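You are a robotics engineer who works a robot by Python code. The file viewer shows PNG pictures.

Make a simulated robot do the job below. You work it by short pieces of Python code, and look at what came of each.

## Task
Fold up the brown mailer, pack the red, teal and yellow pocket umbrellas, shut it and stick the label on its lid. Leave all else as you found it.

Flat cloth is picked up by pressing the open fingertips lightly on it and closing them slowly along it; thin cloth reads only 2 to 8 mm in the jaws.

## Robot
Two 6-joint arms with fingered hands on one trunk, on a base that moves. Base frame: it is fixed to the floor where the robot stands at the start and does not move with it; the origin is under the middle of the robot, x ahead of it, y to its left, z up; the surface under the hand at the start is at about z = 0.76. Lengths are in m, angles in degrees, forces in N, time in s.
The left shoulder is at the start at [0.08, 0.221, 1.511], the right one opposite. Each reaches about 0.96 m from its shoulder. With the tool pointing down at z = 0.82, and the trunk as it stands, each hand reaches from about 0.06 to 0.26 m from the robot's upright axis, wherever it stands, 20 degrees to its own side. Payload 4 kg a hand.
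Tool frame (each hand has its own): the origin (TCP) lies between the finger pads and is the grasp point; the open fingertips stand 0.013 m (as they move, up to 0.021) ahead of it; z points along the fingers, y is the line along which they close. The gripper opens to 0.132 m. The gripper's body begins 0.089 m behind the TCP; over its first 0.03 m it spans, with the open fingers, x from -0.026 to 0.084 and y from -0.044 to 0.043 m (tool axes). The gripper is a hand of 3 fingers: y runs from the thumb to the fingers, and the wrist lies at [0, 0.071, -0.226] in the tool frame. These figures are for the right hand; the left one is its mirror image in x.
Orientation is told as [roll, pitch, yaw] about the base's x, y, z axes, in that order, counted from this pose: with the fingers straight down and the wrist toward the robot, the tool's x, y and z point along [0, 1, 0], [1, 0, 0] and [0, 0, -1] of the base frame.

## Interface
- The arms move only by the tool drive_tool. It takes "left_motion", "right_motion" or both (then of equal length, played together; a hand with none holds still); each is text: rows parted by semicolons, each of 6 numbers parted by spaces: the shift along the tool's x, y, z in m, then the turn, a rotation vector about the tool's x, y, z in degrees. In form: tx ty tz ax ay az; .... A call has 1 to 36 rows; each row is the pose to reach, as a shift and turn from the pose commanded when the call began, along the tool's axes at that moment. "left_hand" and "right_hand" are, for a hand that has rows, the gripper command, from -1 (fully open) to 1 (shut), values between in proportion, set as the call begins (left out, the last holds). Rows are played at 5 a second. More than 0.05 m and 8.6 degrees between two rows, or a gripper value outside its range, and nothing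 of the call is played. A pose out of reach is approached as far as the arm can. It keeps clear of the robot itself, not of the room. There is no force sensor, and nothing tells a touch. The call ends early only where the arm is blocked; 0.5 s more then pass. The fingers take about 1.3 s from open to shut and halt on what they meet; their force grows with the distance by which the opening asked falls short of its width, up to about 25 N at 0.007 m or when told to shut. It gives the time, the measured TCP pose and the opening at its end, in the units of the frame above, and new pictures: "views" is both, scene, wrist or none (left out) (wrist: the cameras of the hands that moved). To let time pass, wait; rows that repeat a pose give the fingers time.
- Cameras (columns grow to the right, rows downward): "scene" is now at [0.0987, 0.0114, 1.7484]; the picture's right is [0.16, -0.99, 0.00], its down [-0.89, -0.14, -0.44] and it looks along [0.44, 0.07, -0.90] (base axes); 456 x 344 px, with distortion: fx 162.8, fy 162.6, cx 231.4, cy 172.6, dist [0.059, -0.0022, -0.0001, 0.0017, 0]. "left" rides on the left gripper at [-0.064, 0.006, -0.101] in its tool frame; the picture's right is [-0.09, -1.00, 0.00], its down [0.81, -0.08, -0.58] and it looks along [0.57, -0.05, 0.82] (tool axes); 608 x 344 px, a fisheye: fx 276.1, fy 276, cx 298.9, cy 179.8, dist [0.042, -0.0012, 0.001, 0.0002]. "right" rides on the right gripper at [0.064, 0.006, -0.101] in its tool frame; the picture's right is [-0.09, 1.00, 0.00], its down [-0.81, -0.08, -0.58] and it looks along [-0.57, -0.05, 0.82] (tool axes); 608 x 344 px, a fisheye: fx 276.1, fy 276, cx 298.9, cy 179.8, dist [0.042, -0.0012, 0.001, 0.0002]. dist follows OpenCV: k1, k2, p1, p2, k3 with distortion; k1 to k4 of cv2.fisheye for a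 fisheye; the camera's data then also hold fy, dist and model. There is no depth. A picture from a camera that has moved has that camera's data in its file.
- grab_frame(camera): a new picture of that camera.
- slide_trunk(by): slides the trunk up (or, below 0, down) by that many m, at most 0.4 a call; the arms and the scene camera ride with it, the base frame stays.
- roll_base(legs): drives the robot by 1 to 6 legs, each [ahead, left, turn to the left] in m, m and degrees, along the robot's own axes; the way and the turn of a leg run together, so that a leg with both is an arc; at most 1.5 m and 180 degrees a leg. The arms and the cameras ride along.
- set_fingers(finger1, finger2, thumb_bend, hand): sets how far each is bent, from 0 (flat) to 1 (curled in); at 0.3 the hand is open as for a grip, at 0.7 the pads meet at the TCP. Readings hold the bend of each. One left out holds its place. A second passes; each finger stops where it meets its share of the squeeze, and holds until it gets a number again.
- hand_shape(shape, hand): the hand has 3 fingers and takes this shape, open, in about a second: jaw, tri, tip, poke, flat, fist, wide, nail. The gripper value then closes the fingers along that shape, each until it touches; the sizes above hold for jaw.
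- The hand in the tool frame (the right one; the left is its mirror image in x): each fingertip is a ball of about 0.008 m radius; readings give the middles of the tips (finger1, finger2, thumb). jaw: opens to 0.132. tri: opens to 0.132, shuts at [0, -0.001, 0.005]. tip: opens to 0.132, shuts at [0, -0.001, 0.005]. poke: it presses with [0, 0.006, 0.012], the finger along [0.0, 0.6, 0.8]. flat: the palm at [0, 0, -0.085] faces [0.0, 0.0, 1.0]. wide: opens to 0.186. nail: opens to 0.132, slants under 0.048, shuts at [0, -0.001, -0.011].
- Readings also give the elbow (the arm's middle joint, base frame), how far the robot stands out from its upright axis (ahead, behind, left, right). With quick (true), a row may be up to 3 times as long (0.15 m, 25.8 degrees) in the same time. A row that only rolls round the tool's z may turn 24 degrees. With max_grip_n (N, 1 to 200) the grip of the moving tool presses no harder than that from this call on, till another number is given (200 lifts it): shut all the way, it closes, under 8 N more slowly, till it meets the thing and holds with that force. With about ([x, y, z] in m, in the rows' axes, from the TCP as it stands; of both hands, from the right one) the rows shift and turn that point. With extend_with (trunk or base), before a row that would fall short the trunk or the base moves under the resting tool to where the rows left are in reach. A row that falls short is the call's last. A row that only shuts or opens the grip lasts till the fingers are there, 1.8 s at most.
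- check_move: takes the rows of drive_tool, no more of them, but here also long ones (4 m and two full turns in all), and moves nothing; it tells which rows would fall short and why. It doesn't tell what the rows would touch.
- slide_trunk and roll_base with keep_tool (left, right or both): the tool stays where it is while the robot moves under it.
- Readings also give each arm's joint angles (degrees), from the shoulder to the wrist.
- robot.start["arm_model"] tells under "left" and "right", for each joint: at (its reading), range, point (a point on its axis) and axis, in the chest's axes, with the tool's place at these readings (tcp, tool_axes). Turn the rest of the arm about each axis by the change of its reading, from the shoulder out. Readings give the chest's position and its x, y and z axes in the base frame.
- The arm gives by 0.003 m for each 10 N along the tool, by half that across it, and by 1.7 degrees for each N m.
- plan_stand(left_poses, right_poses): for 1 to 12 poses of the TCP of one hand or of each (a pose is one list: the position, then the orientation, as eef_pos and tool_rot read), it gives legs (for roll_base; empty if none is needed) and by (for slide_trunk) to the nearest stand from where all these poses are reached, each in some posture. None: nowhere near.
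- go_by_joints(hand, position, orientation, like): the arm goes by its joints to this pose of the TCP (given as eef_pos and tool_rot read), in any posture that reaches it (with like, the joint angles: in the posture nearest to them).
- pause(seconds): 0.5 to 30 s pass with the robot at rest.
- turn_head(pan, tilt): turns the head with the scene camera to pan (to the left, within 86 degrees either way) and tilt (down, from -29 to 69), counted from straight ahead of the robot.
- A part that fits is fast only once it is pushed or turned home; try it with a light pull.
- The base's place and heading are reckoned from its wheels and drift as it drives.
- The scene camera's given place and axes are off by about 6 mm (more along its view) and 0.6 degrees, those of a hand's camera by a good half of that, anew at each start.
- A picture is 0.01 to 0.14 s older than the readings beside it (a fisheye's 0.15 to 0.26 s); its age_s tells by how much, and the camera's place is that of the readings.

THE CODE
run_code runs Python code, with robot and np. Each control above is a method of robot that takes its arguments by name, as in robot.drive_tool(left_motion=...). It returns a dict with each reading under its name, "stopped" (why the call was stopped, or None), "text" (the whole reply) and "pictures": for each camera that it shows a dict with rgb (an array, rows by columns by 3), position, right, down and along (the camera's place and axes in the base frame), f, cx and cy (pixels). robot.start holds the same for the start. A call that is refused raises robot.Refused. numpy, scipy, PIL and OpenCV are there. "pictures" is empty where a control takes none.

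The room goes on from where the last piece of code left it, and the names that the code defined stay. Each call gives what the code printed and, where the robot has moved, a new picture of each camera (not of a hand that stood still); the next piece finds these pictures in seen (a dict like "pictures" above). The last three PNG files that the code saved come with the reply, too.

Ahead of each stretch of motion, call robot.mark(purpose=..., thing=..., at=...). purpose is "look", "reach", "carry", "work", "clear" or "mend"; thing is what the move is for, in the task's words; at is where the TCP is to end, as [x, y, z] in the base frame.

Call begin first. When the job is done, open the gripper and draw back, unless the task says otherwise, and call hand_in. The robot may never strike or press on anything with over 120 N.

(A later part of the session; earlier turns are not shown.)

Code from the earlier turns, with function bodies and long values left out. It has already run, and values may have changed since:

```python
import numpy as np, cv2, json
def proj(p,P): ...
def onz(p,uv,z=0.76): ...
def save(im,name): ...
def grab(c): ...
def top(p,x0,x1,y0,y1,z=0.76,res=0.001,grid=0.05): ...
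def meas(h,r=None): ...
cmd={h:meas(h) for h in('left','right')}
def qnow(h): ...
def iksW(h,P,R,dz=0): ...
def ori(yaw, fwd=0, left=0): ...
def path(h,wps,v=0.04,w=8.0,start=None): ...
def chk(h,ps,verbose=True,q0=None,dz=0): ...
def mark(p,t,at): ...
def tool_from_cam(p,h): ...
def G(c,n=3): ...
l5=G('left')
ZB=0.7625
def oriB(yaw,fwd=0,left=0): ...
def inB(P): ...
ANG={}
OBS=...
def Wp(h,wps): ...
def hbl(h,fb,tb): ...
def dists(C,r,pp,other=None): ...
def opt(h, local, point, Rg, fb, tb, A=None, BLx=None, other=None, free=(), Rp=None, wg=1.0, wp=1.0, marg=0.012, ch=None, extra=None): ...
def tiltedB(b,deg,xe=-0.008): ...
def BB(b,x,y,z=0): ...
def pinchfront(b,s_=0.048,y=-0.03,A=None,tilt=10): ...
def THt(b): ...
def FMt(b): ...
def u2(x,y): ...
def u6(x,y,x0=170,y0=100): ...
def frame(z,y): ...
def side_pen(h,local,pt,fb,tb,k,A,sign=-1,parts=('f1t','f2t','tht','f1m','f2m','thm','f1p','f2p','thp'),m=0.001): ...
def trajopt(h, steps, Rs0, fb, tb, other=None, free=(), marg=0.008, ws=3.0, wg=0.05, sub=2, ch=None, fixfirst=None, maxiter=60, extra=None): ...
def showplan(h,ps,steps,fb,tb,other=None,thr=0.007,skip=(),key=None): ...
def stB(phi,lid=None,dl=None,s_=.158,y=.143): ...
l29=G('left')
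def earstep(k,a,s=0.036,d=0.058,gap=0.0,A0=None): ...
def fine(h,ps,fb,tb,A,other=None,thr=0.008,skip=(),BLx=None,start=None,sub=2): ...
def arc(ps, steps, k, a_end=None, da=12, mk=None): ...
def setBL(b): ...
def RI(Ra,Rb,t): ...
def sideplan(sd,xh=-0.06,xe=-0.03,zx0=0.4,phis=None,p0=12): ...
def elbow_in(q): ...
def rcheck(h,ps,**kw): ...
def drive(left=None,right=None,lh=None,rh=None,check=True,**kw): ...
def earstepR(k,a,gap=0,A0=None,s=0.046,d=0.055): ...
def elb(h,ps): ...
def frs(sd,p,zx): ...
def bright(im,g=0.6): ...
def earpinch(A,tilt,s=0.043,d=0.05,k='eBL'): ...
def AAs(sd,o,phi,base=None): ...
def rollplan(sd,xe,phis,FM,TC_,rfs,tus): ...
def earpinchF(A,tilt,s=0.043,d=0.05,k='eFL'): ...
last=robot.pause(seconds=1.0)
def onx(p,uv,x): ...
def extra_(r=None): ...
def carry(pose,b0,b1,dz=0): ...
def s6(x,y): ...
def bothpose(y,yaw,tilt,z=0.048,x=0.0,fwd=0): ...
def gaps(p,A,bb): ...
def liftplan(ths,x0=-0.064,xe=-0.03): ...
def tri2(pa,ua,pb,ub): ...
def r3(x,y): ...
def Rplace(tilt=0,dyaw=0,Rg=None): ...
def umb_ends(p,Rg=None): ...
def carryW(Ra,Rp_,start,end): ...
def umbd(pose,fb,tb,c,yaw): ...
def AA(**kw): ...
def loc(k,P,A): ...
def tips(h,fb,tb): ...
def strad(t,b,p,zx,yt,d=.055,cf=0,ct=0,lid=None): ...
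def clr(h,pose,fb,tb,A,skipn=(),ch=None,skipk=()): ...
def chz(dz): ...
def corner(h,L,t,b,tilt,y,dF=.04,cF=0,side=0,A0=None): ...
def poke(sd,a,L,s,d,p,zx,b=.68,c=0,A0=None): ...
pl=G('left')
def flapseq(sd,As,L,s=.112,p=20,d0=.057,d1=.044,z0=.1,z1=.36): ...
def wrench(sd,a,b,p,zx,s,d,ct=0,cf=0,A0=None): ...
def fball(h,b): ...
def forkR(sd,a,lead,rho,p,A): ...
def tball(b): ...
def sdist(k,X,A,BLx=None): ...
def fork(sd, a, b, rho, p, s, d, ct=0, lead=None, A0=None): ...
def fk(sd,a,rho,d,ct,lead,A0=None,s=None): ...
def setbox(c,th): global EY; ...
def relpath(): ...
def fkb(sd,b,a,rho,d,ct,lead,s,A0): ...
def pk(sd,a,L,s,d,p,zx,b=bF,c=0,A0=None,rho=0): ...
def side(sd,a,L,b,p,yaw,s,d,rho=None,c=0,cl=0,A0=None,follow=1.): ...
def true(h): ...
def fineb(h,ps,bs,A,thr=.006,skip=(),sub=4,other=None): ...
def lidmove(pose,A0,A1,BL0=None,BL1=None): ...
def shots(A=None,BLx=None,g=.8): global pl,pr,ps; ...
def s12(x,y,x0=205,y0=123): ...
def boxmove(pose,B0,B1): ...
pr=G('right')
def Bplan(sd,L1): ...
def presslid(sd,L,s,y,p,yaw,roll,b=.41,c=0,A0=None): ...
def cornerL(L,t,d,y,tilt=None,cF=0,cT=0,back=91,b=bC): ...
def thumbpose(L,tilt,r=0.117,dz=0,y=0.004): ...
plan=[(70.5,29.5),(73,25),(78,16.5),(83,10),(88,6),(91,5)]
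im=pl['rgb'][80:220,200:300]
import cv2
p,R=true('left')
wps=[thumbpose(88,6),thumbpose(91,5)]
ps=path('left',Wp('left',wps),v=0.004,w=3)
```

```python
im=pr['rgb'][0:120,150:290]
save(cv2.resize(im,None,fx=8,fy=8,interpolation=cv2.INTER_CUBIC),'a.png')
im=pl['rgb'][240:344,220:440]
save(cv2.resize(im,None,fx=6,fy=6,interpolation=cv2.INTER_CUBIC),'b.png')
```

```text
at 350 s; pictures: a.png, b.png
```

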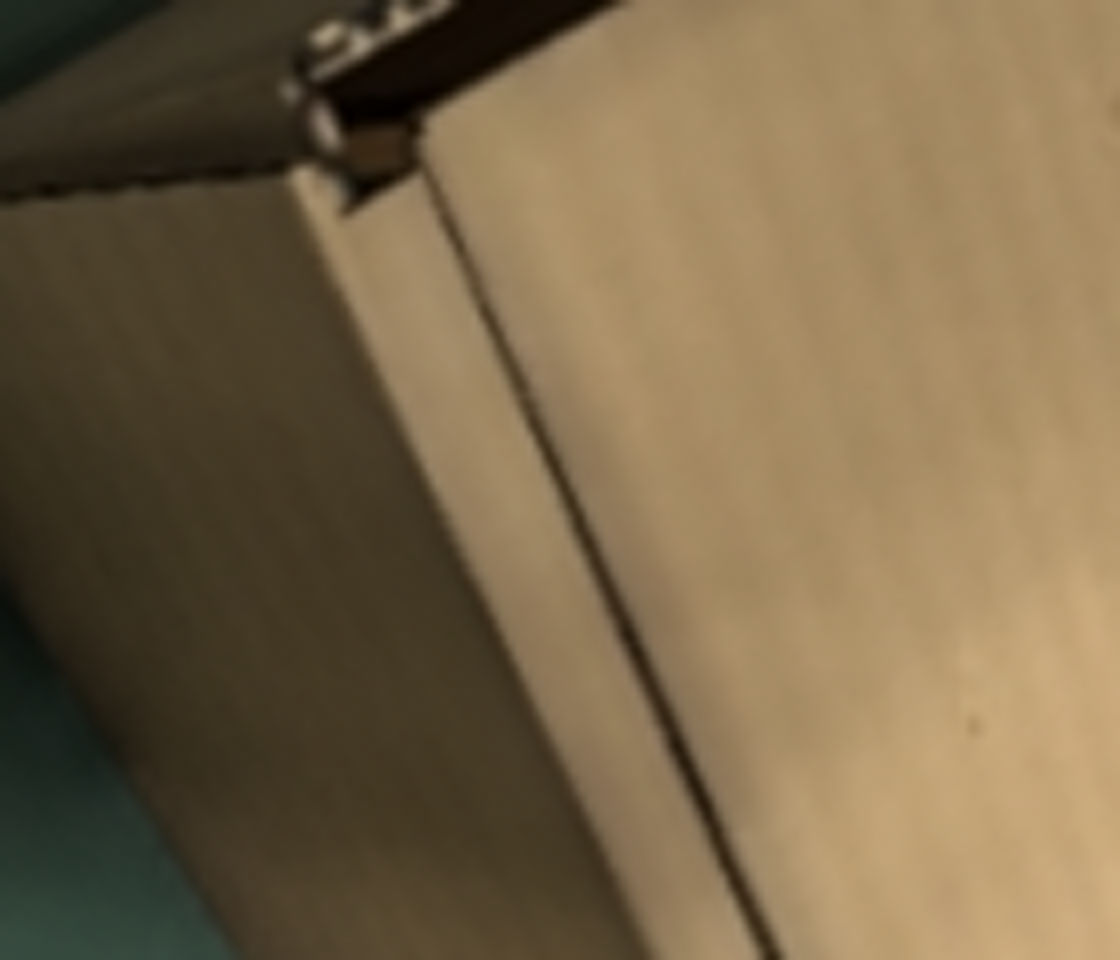

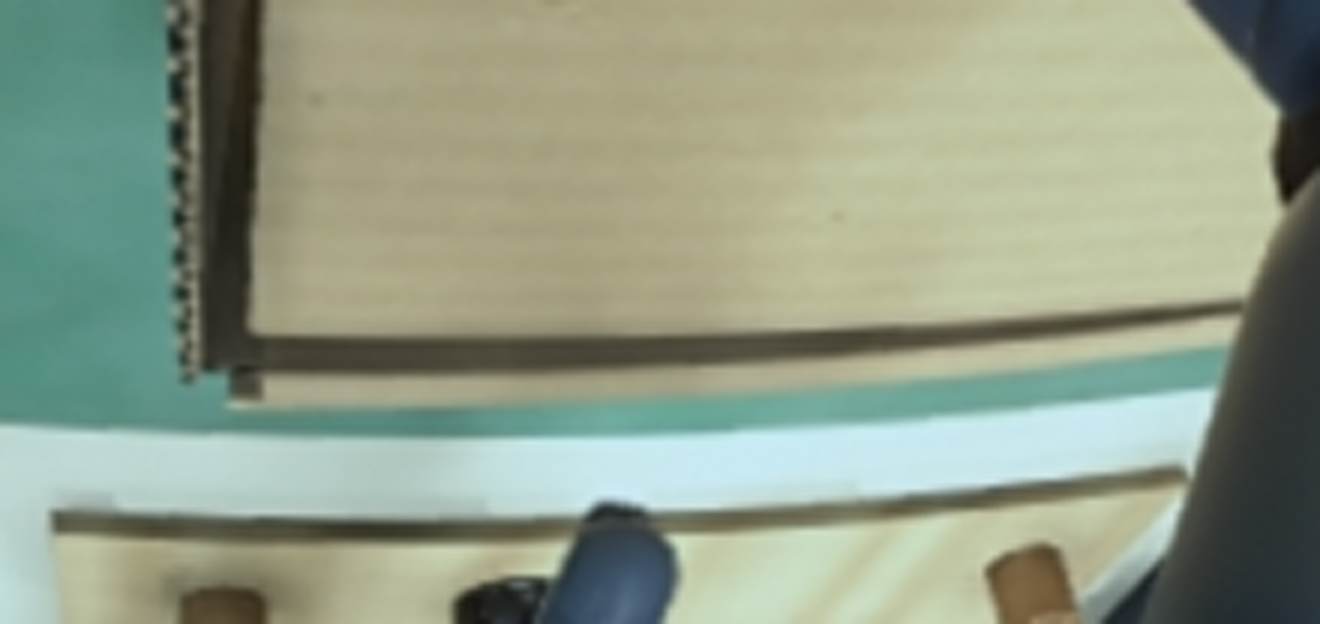

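```python
wps=[thumbpose(92,5)]
ps=path('left',Wp('left',wps),v=0.002,w=3)
r=drive(left=ps)
print(meas('left')[0]-cmd['left'][0], last['left_bend'], last['left_fingertips'])
p1=grab('right')
wps=[thumbpose(91,5,dz=0.025)]
ps=path('left',Wp('left',wps),v=0.005,w=3)
mark('clear','lid of the mailer',wps[-1][0])
r=drive(left=ps)
shots(ANG)
im=np.hstack([p1['rgb'][0:120,150:290],pr['rgb'][0:120,150:290]])
save(cv2.resize(im,None,fx=5,fy=5,interpolation=cv2.INTER_CUBIC),'b.png')
```

```text
left P=[0.0566 0.0088 0.8481] dP=[ 2.3 -0.   4.7] dR=0.5 gap=0.0558 bend=[0.54, 0.53, 0.53] q=[ -40.   -4.  105.  -31.  -67. -135.]
[ 2.25304643e-03 -1.15560105e-05  4.72698919e-03] [0.54, 0.53, 0.53] [[-0.012, 0.0351, 0.005], [0.0115, 0.0354, 0.0049], [0.0, -0.0361, 0.0043]]
left P=[0.0551 0.0086 0.8722] dP=[ 0.7 -0.2  1.8] dR=0.2 gap=0.0565 bend=[0.54, 0.53, 0.53] q=[ -40.   -4.  108.  -30.  -70. -137.]
at 352 s; pictures: scene, left, a.png, c.png, b.png
```

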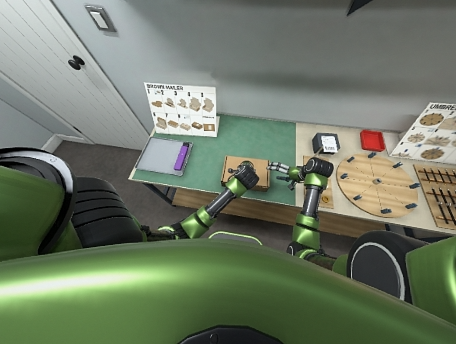

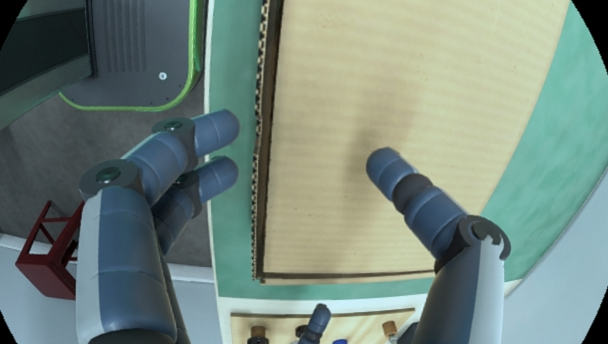

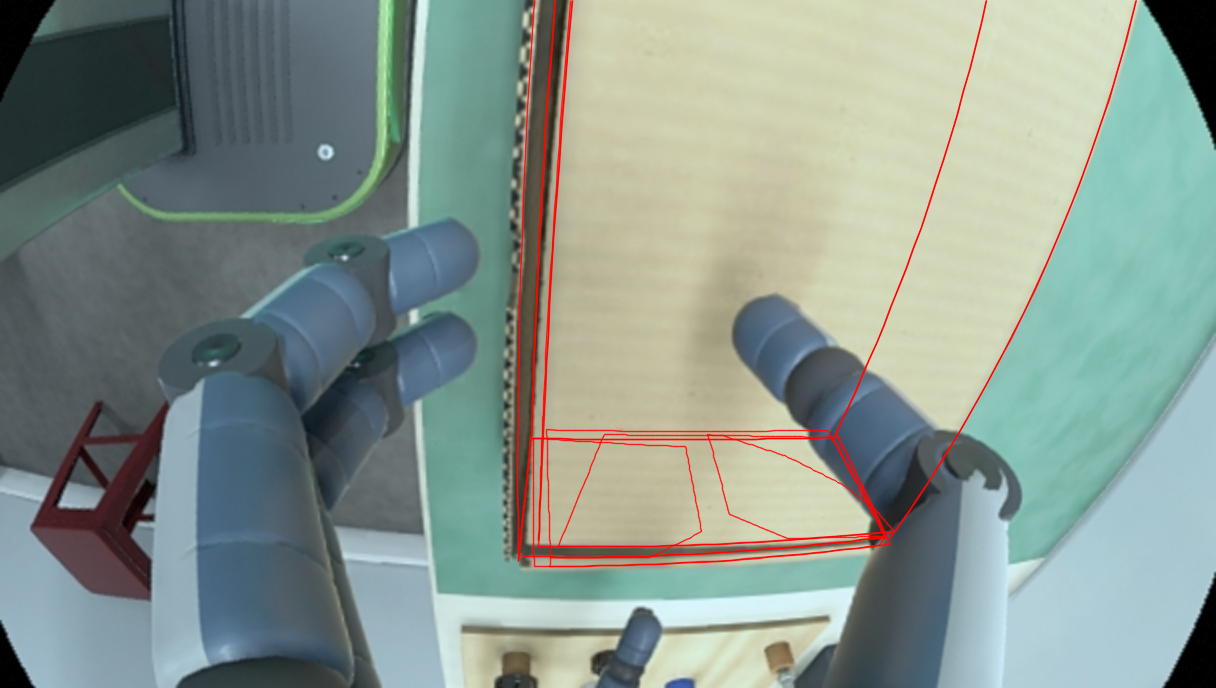

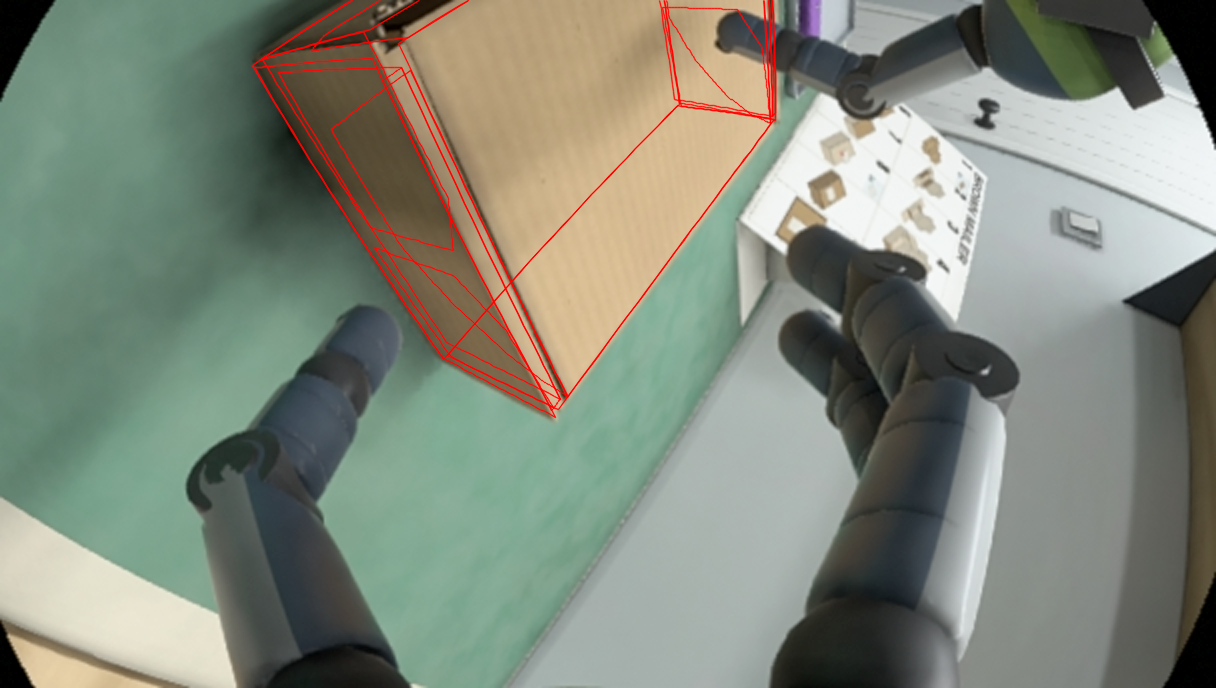

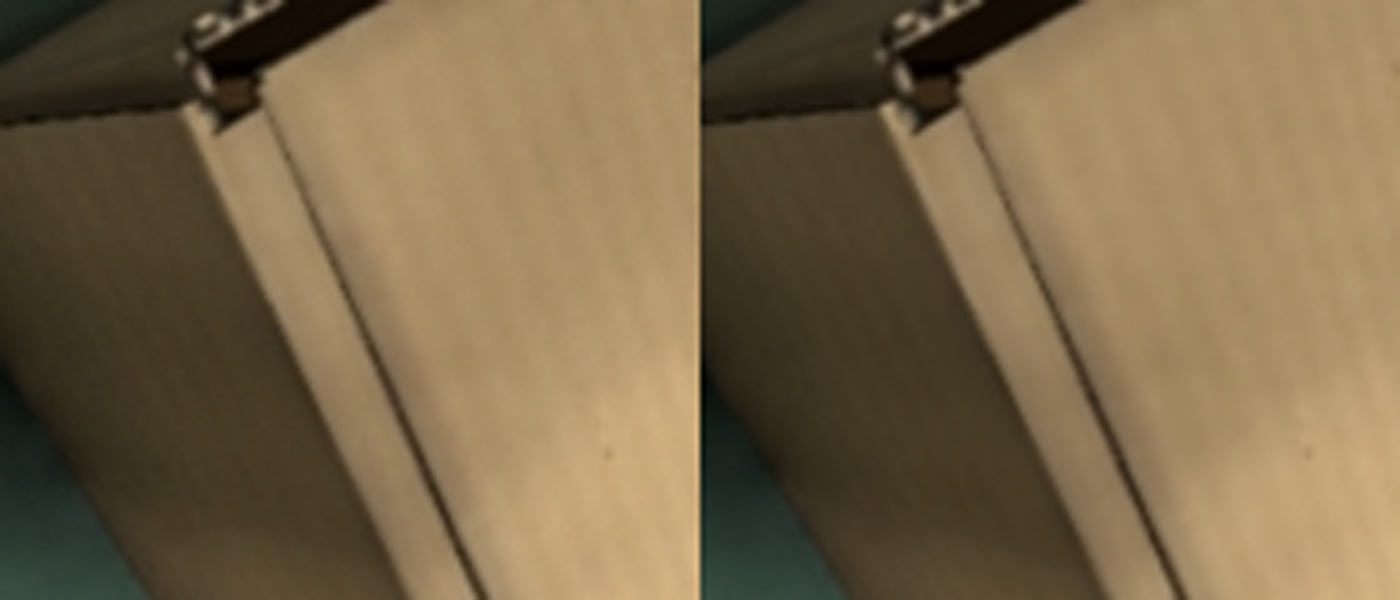

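```python
ps_=G('scene',8)
im=ps_['rgb'][115:215,290:370]
save(cv2.resize(im,None,fx=11,fy=11,interpolation=cv2.INTER_CUBIC),'a.png')
save(top(ps_,0.0,0.6,-0.7,-0.2,z=0.86,res=0.0007,grid=0.05),'b.png')
print(ps_['position'])
print(OBS)
```

```text
[-0.3052163   0.01550063  1.66271714]
{'shaft': ([0.272, -0.376, 0.76], [0.286, -0.362, 0.95]), 'board': ([0, -0.49, 0.76], [0.335, -0.332, 0.774]), 'parts': ([0.02, -0.47, 0.76], [0.3, -0.355, 0.835]), 'disp': ([0.33, -0.52, 0.76], [0.5, -0.385, 0.87]), 'tray': ([0.06, 0.37, 0.76], [0.315, 0.665, 0.815]), 'table': ([-0.008, -1.5, 0.725], [0.6, 0.68, 0.7605]), 'wall': ([0.6, -2, 0], [0.7, 2, 2]), 'shelf': ([0.33, -2, 1.38], [0.6, 0.7, 1.5])}
at 352 s; pictures: a.png, b.png
```

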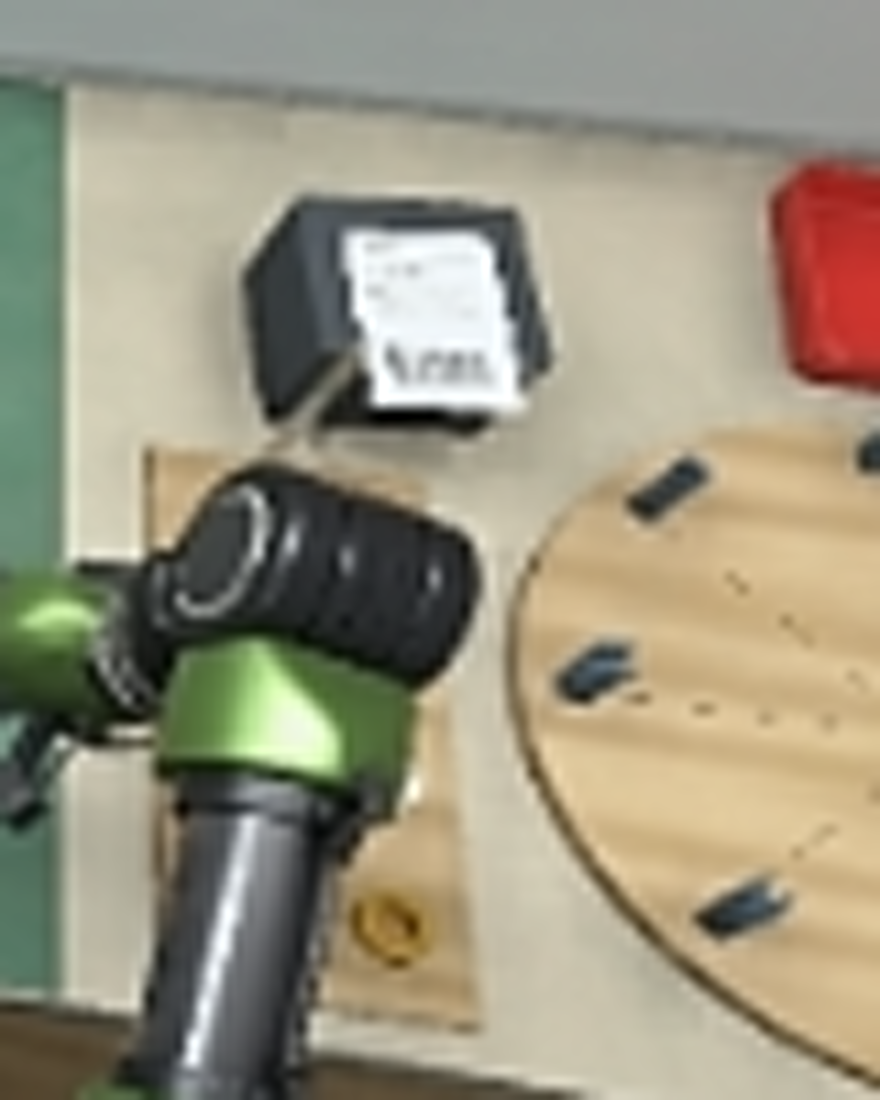

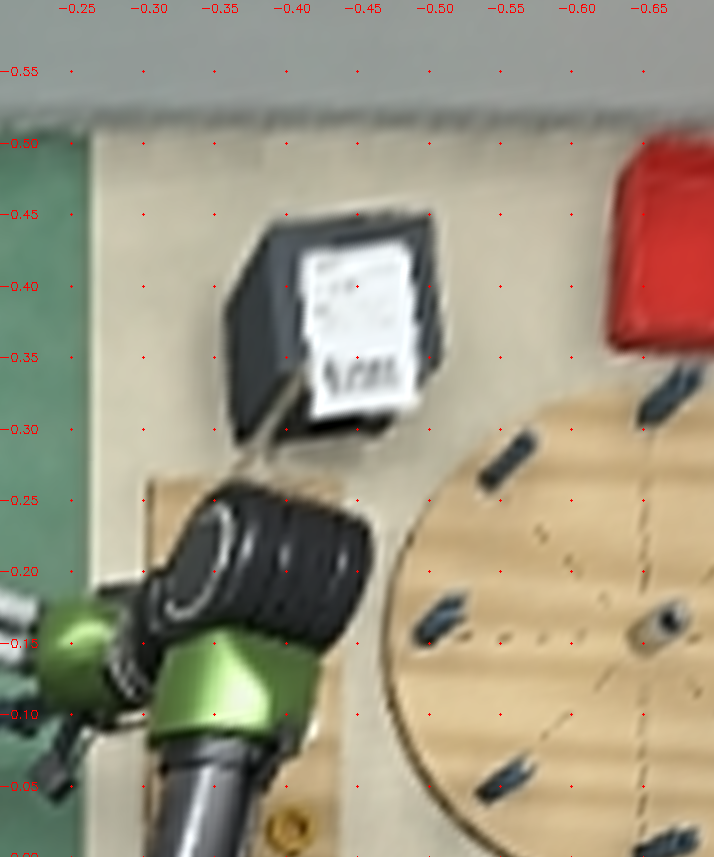

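```python
def c11(x,y): return (290+(x+.5)/11-.5,115+(y+.5)/11-.5)
bl=onz(ps_,c11(243,272),ZB)[0]; fl=onz(ps_,c11(270,427),ZB)[0]; fr=onz(ps_,c11(485,434),ZB)[0]
print(bl,fl,fr)
for z in [0.85,0.86,0.87,0.88,0.89,0.90]:
    print(z,[np.round(onz(ps_,c11(*u),z)[0][:2],3) for u in [(300,197),(520,208),(553,365)]], [np.round(onz(ps_,c11(*u),z)[0][:2],3) for u in [(343,232),(487,238),(525,412),(373,405)]])
pics=[]
for k,v in list(globals().items()):
    if isinstance(v,dict) and 'rgb' in v and 'position' in v:
        try:
            uv=proj(v,np.array([[0.37,-0.45,0.87]]))[0]
            h,w=v['rgb'].shape[:2]
            d=np.array([0.37,-0.45,0.87])-v['position']
            if 0<uv[0]<w and 0<uv[1]<h and d@v['along']>0: print(k,w,np.round(uv),np.round(v['position'],3))
        except Exception as e: print(k,'err',e)
```

```text
[ 0.46997969 -0.40238041  0.7625    ] [ 0.35772238 -0.41264877  0.7625    ] [ 0.37098457 -0.5309729   0.7625    ]
0.85 [array([ 0.452, -0.395]), array([ 0.461, -0.511]), array([ 0.355, -0.516])] [array([ 0.431, -0.416]), array([ 0.437, -0.491]), array([ 0.322, -0.499]), array([ 0.315, -0.424])]
0.86 [array([ 0.443, -0.39 ]), array([ 0.452, -0.504]), array([ 0.347, -0.51 ])] [array([ 0.421, -0.411]), array([ 0.428, -0.485]), array([ 0.315, -0.493]), array([ 0.308, -0.418])]
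0.87 [array([ 0.434, -0.384]), array([ 0.442, -0.498]), array([ 0.339, -0.503])] [array([ 0.412, -0.405]), array([ 0.419, -0.479]), array([ 0.307, -0.486]), array([ 0.3  , -0.413])]
0.88 [array([ 0.424, -0.379]), array([ 0.433, -0.491]), array([ 0.331, -0.497])] [array([ 0.403, -0.4  ]), array([ 0.41 , -0.473]), array([ 0.299, -0.48 ]), array([ 0.292, -0.408])]
0.89 [array([ 0.415, -0.374]), array([ 0.423, -0.485]), array([ 0.323, -0.49 ])] [array([ 0.394, -0.395]), array([ 0.401, -0.466]), array([ 0.291, -0.474]), array([ 0.285, -0.402])]
0.9 [array([ 0.406, -0.369]), array([ 0.414, -0.478]), array([ 0.314, -0.483])] [array([ 0.385, -0.39 ]), array([ 0.391, -0.46 ]), array([ 0.284, -0.467]), array([ 0.277, -0.397])]
sc0 456 [323. 164.] [-0.354 -0.285  1.748]
sc1 456 [323. 153.] [-0.293  0.014  1.749]
ps 456 [329. 142.] [-0.305  0.016  1.663]
sc2 456 [332. 143.] [-0.292  0.017  1.65 ]
l3 608 [ 76. 257.] [0.09  0.008 0.886]
l4 608 [ 67. 284.] [0.088 0.011 0.834]
l5 608 [ 20. 268.] [-0.037  0.015  0.835]
sc5 456 [332. 143.] [-0.292  0.015  1.65 ]
l6 608 [ 64. 283.] [0.036 0.017 0.834]
l9 608 [ 61. 281.] [0.033 0.017 0.836]
sc 456 [330. 142.] [-0.309  0.017  1.657]
scr 456 [345. 129.] [-0.293  0.016  1.53 ]
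l20 608 [183.  52.] [0.184 0.323 0.885]
l21 608 [172.  52.] [0.203 0.291 0.857]
l22 608 [167.  57.] [0.199 0.283 0.841]
l23 608 [174.  64.] [0.189 0.234 0.853]
l24 608 [173.  59.] [0.202 0.227 0.855]
l25 608 [313. 137.] [0.141 0.218 0.861]
l26 608 [371. 120.] [0.061 0.222 0.843]
l27 608 [306. 117.] [0.179 0.236 0.87 ]
l28 608 [355. 210.] [0.016 0.274 0.91 ]
l29 608 [331. 239.] [-0.021  0.273  0.89 ]
l30 608 [329. 126.] [0.151 0.328 0.866]
ps_ 456 [329. 142.] [-0.305  0.016  1.663]
at 352 s; pictures: none, as the robot has not moved
```

```python
ims=[]
for k in ['l3','l4','l5','l6','l9','l28','l29','sc0']:
    v=globals()[k]
    uv=proj(v,np.array([[0.39,-0.45,0.82]]))[0]
    u0=int(max(0,uv[0]-40)); v0=int(min(344-80,max(0,uv[1]-40)))
    print(k,u0,v0)
    ims.append(cv2.resize(v['rgb'][v0:v0+80,u0:u0+80],None,fx=5,fy=5,interpolation=cv2.INTER_CUBIC))
save(np.vstack([np.hstack(ims[:4]),np.hstack(ims[4:])]),'a.png')
```

```text
l3 53 193
l4 42 218
l5 0 204
l6 38 218
l9 36 216
l28 333 166
l29 308 194
sc0 280 125
at 352 s; pictures: a.png
```

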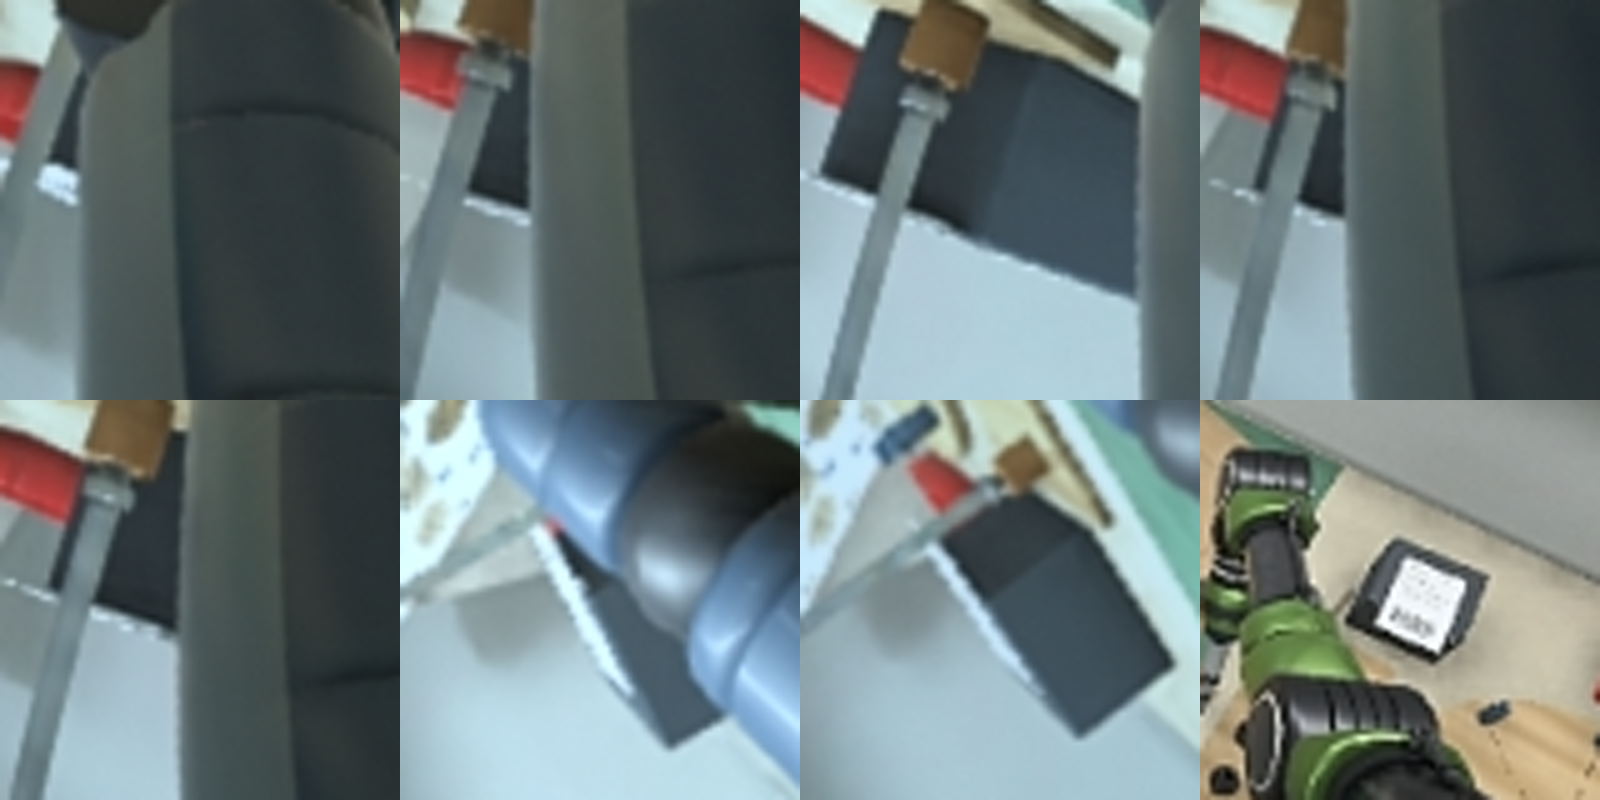

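```python
from scipy.optimize import least_squares
def c5(k,x,y):
    o={'l5':(0,204,800,0),'l28':(333,166,400,400),'l29':(308,194,800,400),'sc0':(280,125,1200,400)}[k]
    return (o[0]+(x-o[2]+.5)/5-.5,o[1]+(y-o[3]+.5)/5-.5)
def dpt(x,name):
    cx,cy,th,d,w,h,lf,lb,lw,ly=x
    c,s=np.cos(np.radians(th)),np.sin(np.radians(th))
    if name[0]=='L':
        a=lf if name[1]=='f' else lb; b=ly+(lw/2 if name[2]=='l' else -lw/2); z=ZB+h+0.0005
    else:
        a=-d/2 if name[1]=='f' else d/2; b=w/2 if name[2]=='l' else -w/2; z=ZB+(h if name[0]=='t' else 0)
    return np.array([cx+c*a-s*b,cy+s*a+c*b,z])
obsD=[(ps_,'bbl',c11(243,272)),(ps_,'bfl',c11(270,427)),(ps_,'bfr',c11(485,434)),(ps_,'tbl',c11(300,197)),(ps_,'tbr',c11(520,208)),(ps_,'tfr',c11(553,365)),
 (ps_,'Lbl',c11(343,232)),(ps_,'Lbr',c11(487,238)),(ps_,'Lfr',c11(525,412)),(ps_,'Lfl',c11(373,405)),
 (l29,'bbl',c5('l29',1175,663)),(l29,'tbl',c5('l29',1078,738)),(l29,'bfl',c5('l29',1090,535)),(l29,'tfl',c5('l29',990,600)),(l29,'tfr',c5('l29',940,538)),
 (l5,'tfr',c5('l5',820,177)),(l5,'tfl',c5('l5',975,238)),(l5,'bfl',c5('l5',1040,58)),(l5,'bfr',c5('l5',878,12))]
def rs(x):
    return np.concatenate([proj(p,dpt(x,n)[None])[0]-np.array(u) for p,n,u in obsD])
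s_=least_squares(rs,[0.42,-0.46,6,0.11,0.115,0.075,-0.09,0.03,0.075,0])
XD=s_.x; print(np.round(XD,4)); print(np.round(rs(XD).reshape(-1,2),1).T)
for n in ['Lfl','Lfr','Lbl','Lbr','tfl','tfr']: print(n,np.round(dpt(XD,n),4))
Rg=ori(186,50,0); print(np.round(Rg,2))
for dz in [0,-0.05,-0.1,-0.15]:
    print('dz',dz)
    for P,R in [((0.345,-0.472,0.842),Rg),((0.083,-0.01,0.86),ori(183,50,0))]:
        try:
            ps=path('right',[(np.array([0.15,-0.3,1.0]),ori(150,45,0)),(np.array(P),R)])
            chk('right',ps,dz=dz)
        except Exception as e: print('err',e)
```

```text
[ 4.205e-01 -4.658e-01  4.101e+00  1.068e-01  1.166e-01  6.790e-02
 -8.720e-02  3.050e-02  7.700e-02 -8.000e-04]
[[ 0.2 -0.2 -0.6 -0.1 -0.5 -0.2 -0.  -0.1  0.   0.1 -0.8  0.5 -1.2 -0.3
  -1.5 -0.2  1.2 -0.4 -0.8]
 [ 0.1 -0.7 -0.1  0.1  0.1 -0.1 -0.1  0.1  0.1 -0.1  0.7 -0.4 -0.8  0.6
   2.1 -0.6 -0.4 -0.1  0.6]]
Lfl [ 0.3309 -0.4344  0.8309]
Lfr [ 0.3364 -0.5112  0.8309]
Lbl [ 0.4483 -0.426   0.8309]
Lbr [ 0.4538 -0.5028  0.8309]
tfl [ 0.3631 -0.4114  0.8304]
tfr [ 0.3714 -0.5277  0.8304]
[[ 0.07 -0.64  0.77]
 [-0.99 -0.1   0.  ]
 [ 0.08 -0.76 -0.64]]
dz 0
right 22 rows; ik err 0.7598 min [   4.  -17.    5.  -23.  -95. -172.] max [ 49.  50. 126. 120. -17. -84.] end [  49.   44.   21.  114.  -57. -172.] maxstep 64.0
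right 23 rows; ik err 0.0001 min [ -49.  -24.   96.  -98.  -95. -141.] max [ 11.  -2. 126.   8. -24. -80.] end [-49. -15.  96. -98. -48. -80.] maxstep 16.0
dz -0.05
right 22 rows; ik err 0.6884 min [   4.  -15.   30.  -21. -103. -172.] max [ 48.  42. 133. 109. -24. -83.] end [  48.   42.   30.  109.  -52. -172.] maxstep 36.0
right 23 rows; ik err 0.0001 min [ -49.  -24.  106.  -91. -103. -146.] max [ 11.  -0. 133.   8. -30. -83.] end [-49. -17. 106. -91. -48. -91.] maxstep 13.0
dz -0.1
right 22 rows; ik err 0.5493 min [   4.  -11.   58.  -19. -111. -172.] max [ 41.  33. 138.  88. -30. -81.] end [  41.   33.   58.   88.  -44. -172.] maxstep 22.0
right 23 rows; ik err 0.0001 min [ -49.  -22.  114.  -83. -111. -150.] max [ 11.   3. 138.   9. -36. -81.] end [ -49.  -17.  114.  -83.  -48. -102.] maxstep 15.0
dz -0.15
right 22 rows; ik err 0.4550 min [   4.   -5.   75.  -19. -115. -172.] max [ 38.  28. 143.  75. -36. -80.] end [  38.   28.   75.   75.  -42. -172.] maxstep 19.0
right 23 rows; ik err 0.0343 min [ -49.  -20.  122.  -76. -115. -152.] max [ 11.   8. 143.   9. -43. -80.] end [ -49.  -17.  122.  -76.  -50. -113.] maxstep 19.0
at 352 s; pictures: none, as the robot has not moved
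```

```python
print(robot.start['arm_model']['right'])
print(qnow('right'))
for nm,yaw in [('thumb up',184),('fingers up',4)]:
  for fwd in [50,65]:
    for dz in [0,-0.1,-0.2]:
        for P in [(0.348,-0.472,0.831),(0.083,-0.01,0.86)]:
            try:
                s=iksW('right',np.array(P),ori(yaw,fwd,0),dz=dz)
                print(nm,fwd,dz,P,[np.round(q).astype(int).tolist() for q in s] )
            except Exception as e: print('err',e); break
```

```text
{'at': [-1.11, 31.02, 0.0, 44.12, 0.8, -115.05, 1.19], 'range': [[-107.0, 107.0], [-66.0, 124.0], [0.0, 0.0], [2.0, 147.0], [-164.0, 164.0], [-115.0, 115.0], [-172.0, 172.0]], 'point': [[0.0759, -0.2219, 0.1038], [0.0761, -0.2219, 0.0002], [0.1344, -0.2207, -0.0961], [0.3026, -0.2173, -0.301], [0.3988, -0.2154, -0.3655], [0.6238, -0.2109, -0.4246], [0.579, -0.2109, -0.4784]], 'axis': [[0.0026, 0.0007, -1.0], [0.0194, -0.9998, -0.0006], [0.0, 0.0, 0.0], [0.0194, -0.9998, -0.0006], [0.967, 0.019, -0.2539], [0.0159, -0.9998, -0.0141], [-0.6396, 0.0006, -0.7687]], 'slides': [False, False, False, False, False, False, False], 'tcp': [0.554, -0.2108, -0.6505], 'tool_axes': [[0.0, 1.0, 0.0008], [1.0, -0.0001, 0.0041], [0.0041, 0.0008, -1.0]]}
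[  9.3  -2.7   0.  106.5  13.4 -96.2 -80.9]
thumb up 50 0 (0.348, -0.472, 0.831) [[31, 30, 0, 33, 125, -42, 44], [31, 30, 0, 33, -55, 42, -136]]
thumb up 50 0 (0.083, -0.01, 0.86) [[-49, -16, 0, 96, -99, -48, -80], [-49, -16, 0, 96, 81, 47, 100]]
thumb up 50 -0.1 (0.348, -0.472, 0.831) [[31, 21, 0, 66, 95, -33, 81], [31, 21, 0, 66, -85, 33, -99]]
thumb up 50 -0.1 (0.083, -0.01, 0.86) [[-49, -18, 0, 115, -83, -47, -103], [-49, -18, 0, 115, 97, 47, 77]]
thumb up 50 -0.2 (0.348, -0.472, 0.831) [[31, 21, 0, 83, 70, -36, 111], [31, 21, 0, 83, -110, 36, -69]]
thumb up 50 -0.2 (0.083, -0.01, 0.86) [[-49, -15, 0, 129, -69, -52, -125], [-49, -15, 0, 129, 111, 52, 55]]
thumb up 65 0 (0.348, -0.472, 0.831) []
thumb up 65 0 (0.083, -0.01, 0.86) [[-51, -14, 0, 84, -122, -60, -60], [-51, -14, 0, 84, 58, 60, 120]]
thumb up 65 -0.1 (0.348, -0.472, 0.831) [[32, 22, 0, 55, 129, -44, 48], [32, 21, 0, 55, -51, 44, -132]]
thumb up 65 -0.1 (0.083, -0.01, 0.86) [[-51, -18, 0, 105, -112, -52, -78], [-51, -18, 0, 105, 68, 52, 102]]
thumb up 65 -0.2 (0.348, -0.472, 0.831) [[32, 18, 0, 77, 109, -35, 73], [32, 18, 0, 77, -71, 35, -107]]
thumb up 65 -0.2 (0.083, -0.01, 0.86) [[-51, -19, 0, 122, -98, -48, -99], [-51, -19, 0, 122, 82, 48, 81]]
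fingers up 50 0 (0.348, -0.472, 0.831) [[26, 38, 0, 39, 2, -67, -29]]
fingers up 50 0 (0.083, -0.01, 0.86) [[-38, -6, 0, 106, -8, -93, 35]]
fingers up 50 -0.1 (0.348, -0.472, 0.831) [[26, 34, 0, 63, 2, -87, -28]]
fingers up 50 -0.1 (0.083, -0.01, 0.86) [[-38, -3, 0, 120, -9, -110, 32]]
fingers up 50 -0.2 (0.348, -0.472, 0.831) [[26, 37, 0, 75, 2, -102, -27]]
fingers up 50 -0.2 (0.083, -0.01, 0.86) []
fingers up 65 0 (0.348, -0.472, 0.831) [[28, 30, 0, 46, 11, -53, -35]]
fingers up 65 0 (0.083, -0.01, 0.86) [[-44, -12, 0, 104, -20, -77, 44], [-44, -12, 0, 104, 160, 77, -136]]
fingers up 65 -0.1 (0.348, -0.472, 0.831) [[28, 26, 0, 69, 9, -72, -31]]
fingers up 65 -0.1 (0.083, -0.01, 0.86) [[-44, -10, 0, 120, -19, -93, 38], [-44, -10, 0, 120, 161, 93, -142]]
fingers up 65 -0.2 (0.348, -0.472, 0.831) [[28, 28, 0, 83, 9, -87, -28]]
fingers up 65 -0.2 (0.083, -0.01, 0.86) [[-44, -4, 0, 132, -20, -110, 32], [-44, -4, 0, 132, 160, 110, -148]]
at 352 s; pictures: none, as the robot has not moved
```

```python
OBS['disp']=([0.363,-0.53,0.76],[0.48,-0.403,0.831])
ANG.update(lid=88.5,tuck=91,front=86)
def Rl(head,pitch):
    h,p=np.radians(head),np.radians(pitch)
    z=np.array([np.cos(h)*np.cos(p),np.sin(h)*np.cos(p),-np.sin(p)])
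    y=np.array([np.cos(h)*np.sin(p),np.sin(h)*np.sin(p),np.cos(p)])
    return np.column_stack([np.cross(y,z),y,z])
hb=hbl('right',0.69,0.69)
print(type(hb), len(hb))
try:
    for x in hb: print(x if not hasattr(x,'round') else np.round(x,4))
except Exception as e: print(e)
look=(np.array([0.225,-0.483,0.90]),Rl(6,32))
wr=[(np.array([0.125,-0.20,0.93]),Rl(58,35)),(np.array([0.16,-0.38,0.94]),Rl(22,33)),look]
pR=path('right',Wp('right',wr),v=0.04,w=8)
chk('right',pR); print(elb('right',pR))
print(fineb('right',pR,0.5,ANG,thr=0.03))
wl=[(np.array([0.075,0.06,0.93]),oriB(-180,5,0)),(np.array([0.125,0.19,0.96]),oriB(-180,5,0))]
pL=path('left',Wp('left',wl),v=0.025,w=8)
chk('left',pL); print(elb('left',pL))
print(fineb('left',pL,0.53,ANG,thr=0.02))
```

```text
<class 'tuple'> 3
ufunc 'multiply' did not contain a loop with signature matching types (dtype('<U5'), dtype('float64')) -> None
right 12 rows; ik err 0.0000 min [  11.   -2.   84.   12. -104.  -77.] max [ 37.  14. 109.  15. -85. -42.] end [ 37.  14.  84.  12. -85. -42.] maxstep 6.0
[(0.104, -0.228), (0.108, -0.23), (0.112, -0.233), (0.112, -0.236), (0.113, -0.239), (0.116, -0.244), (0.12, -0.249), (0.126, -0.256), (0.139, -0.266), (0.152, -0.277), (0.166, -0.288), (0.18, -0.301)]
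None
   10 parts:tht=30 [37, 11, 91, 13, -90, -45] 
   11 parts:thm=24 parts:tht=23 [37, 14, 85, 12, -86, -42] 
None
left 10 rows; ik err 0.0000 min [ -37.   -4.  111.  -28.  -76. -172.] max [  -7.   -1.  120.   -7.  -72. -141.] end [  -7.   -1.  120.   -7.  -75. -172.] maxstep 4.0
[(0.087, 0.212), (0.087, 0.212), (0.088, 0.212), (0.09, 0.212), (0.09, 0.213), (0.091, 0.214), (0.094, 0.214), (0.098, 0.214), (0.104, 0.215), (0.111, 0.216)]
None
   9  [-7, 0, 120, -7, -75, -172] 
None
at 352 s; pictures: none, as the robot has not moved
```

```python
wl=[(np.array([0.062,0.05,0.925]),oriB(-172,5,0)),(np.array([0.085,0.17,0.96]),oriB(-158,5,0))]
pL=path('left',Wp('left',wl),v=0.02,w=8)
chk('left',pL); print(len(pL),len(pR))
fineb('left',pL,0.53,ANG,thr=0.02)
mark('reach','label',look[0])
r=drive(left=pL,right=pR,rh=0.45)
pr=G('right',5); ps_=G('scene',5)
save(cv2.resize(pr['rgb'],None,fx=2,fy=2,interpolation=cv2.INTER_CUBIC),'a.png')
```

```text
left 11 rows; ik err 0.0000 min [ -38.   -5.  111.  -30.  -83. -145.] max [ -16.   -4.  124.  -26.  -73. -138.] end [ -16.   -4.  124.  -26.  -83. -145.] maxstep 3.0
11 12
   10  [-16, -4, 124, -26, -83, -145] 
left P=[0.0834 0.1678 0.9595] dP=[ 0.3 -2.7  1.4] dR=0.4 gap=0.0565 bend=[0.54, 0.53, 0.53] q=[ -17.   -4.  125.  -27.  -84. -144.]
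right P=[ 0.2229 -0.485   0.8963] dP=[-2.8 -2.6  0.6] dR=0.4 gap=0.0357 bend=[0.59, 0.59, 0.59] q=[ 38.  14.  85.  12. -86. -43.]
at 356 s; pictures: scene, right, left, a.png
```

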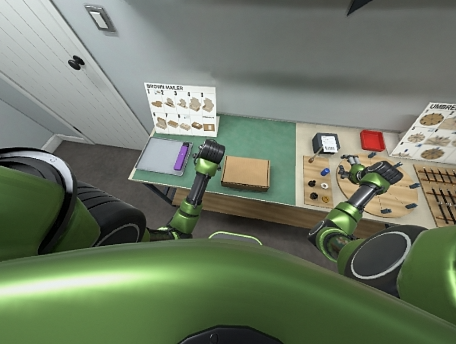

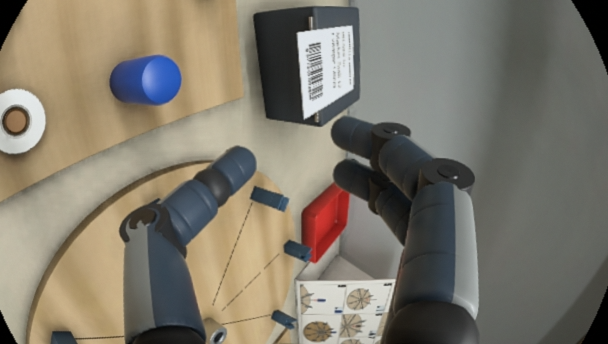

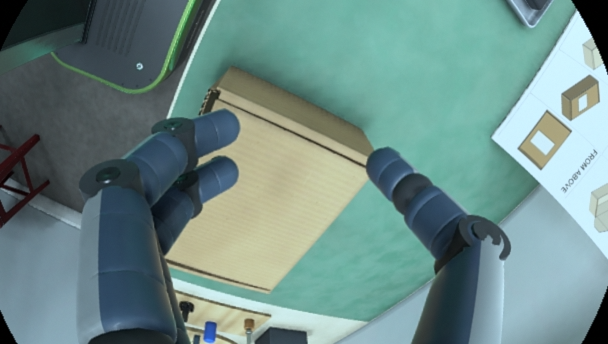

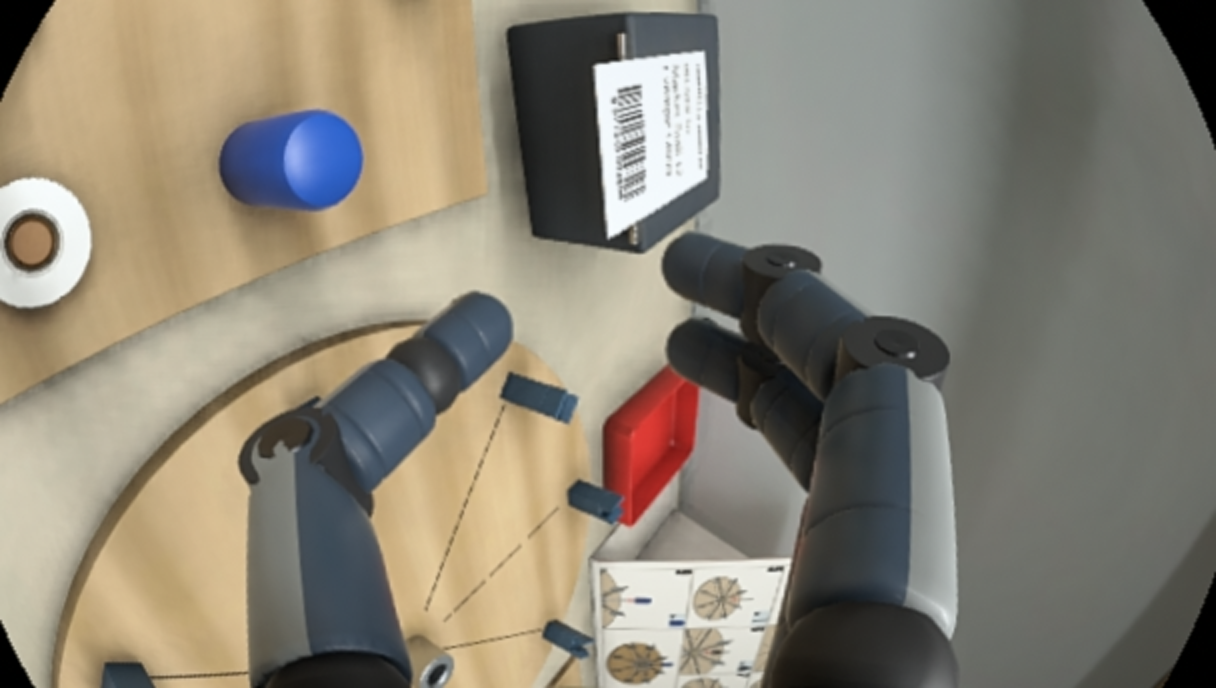

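```python
im=pr['rgb'][0:135,245:370]
save(cv2.resize(bright(im) if False else (255*(im/255.)**0.6).astype(np.uint8),None,fx=8,fy=8,interpolation=cv2.INTER_CUBIC),'a.png')
im=ps_['rgb'][115:215,290:370]
save(cv2.resize(im,None,fx=11,fy=11,interpolation=cv2.INTER_CUBIC),'b.png')
pl=G('left',5)
save(cv2.resize(pl['rgb'][40:220,470:608],None,fx=6,fy=6,interpolation=cv2.INTER_CUBIC),'c.png')
print(pr['position'], tool_from_cam('right',pr) if True else '')
print(meas('right')[0], cmd['right'][0])
```

```text
Traceback (most recent call last):
  File "code264", line 7, in <module>
    print(pr['position'], tool_from_cam('right',pr) if True else '')
                          ~~~~~~~~~~~~~^^^^^^^^^^^^
  File "code13", line 9, in tool_from_cam
    R=camR(p)@CR[h].T; return p['position']-R@MOUNT[h],R
      ~~~~^^^
  File "code2", line 4, in camR
    R=np.stack([p['right'],p['down'],p['along']],1)
                ~^^^^^^^^^
TypeError: string indices must be integers, not 'str'
at 356 s; pictures: a.png, b.png, c.png
```

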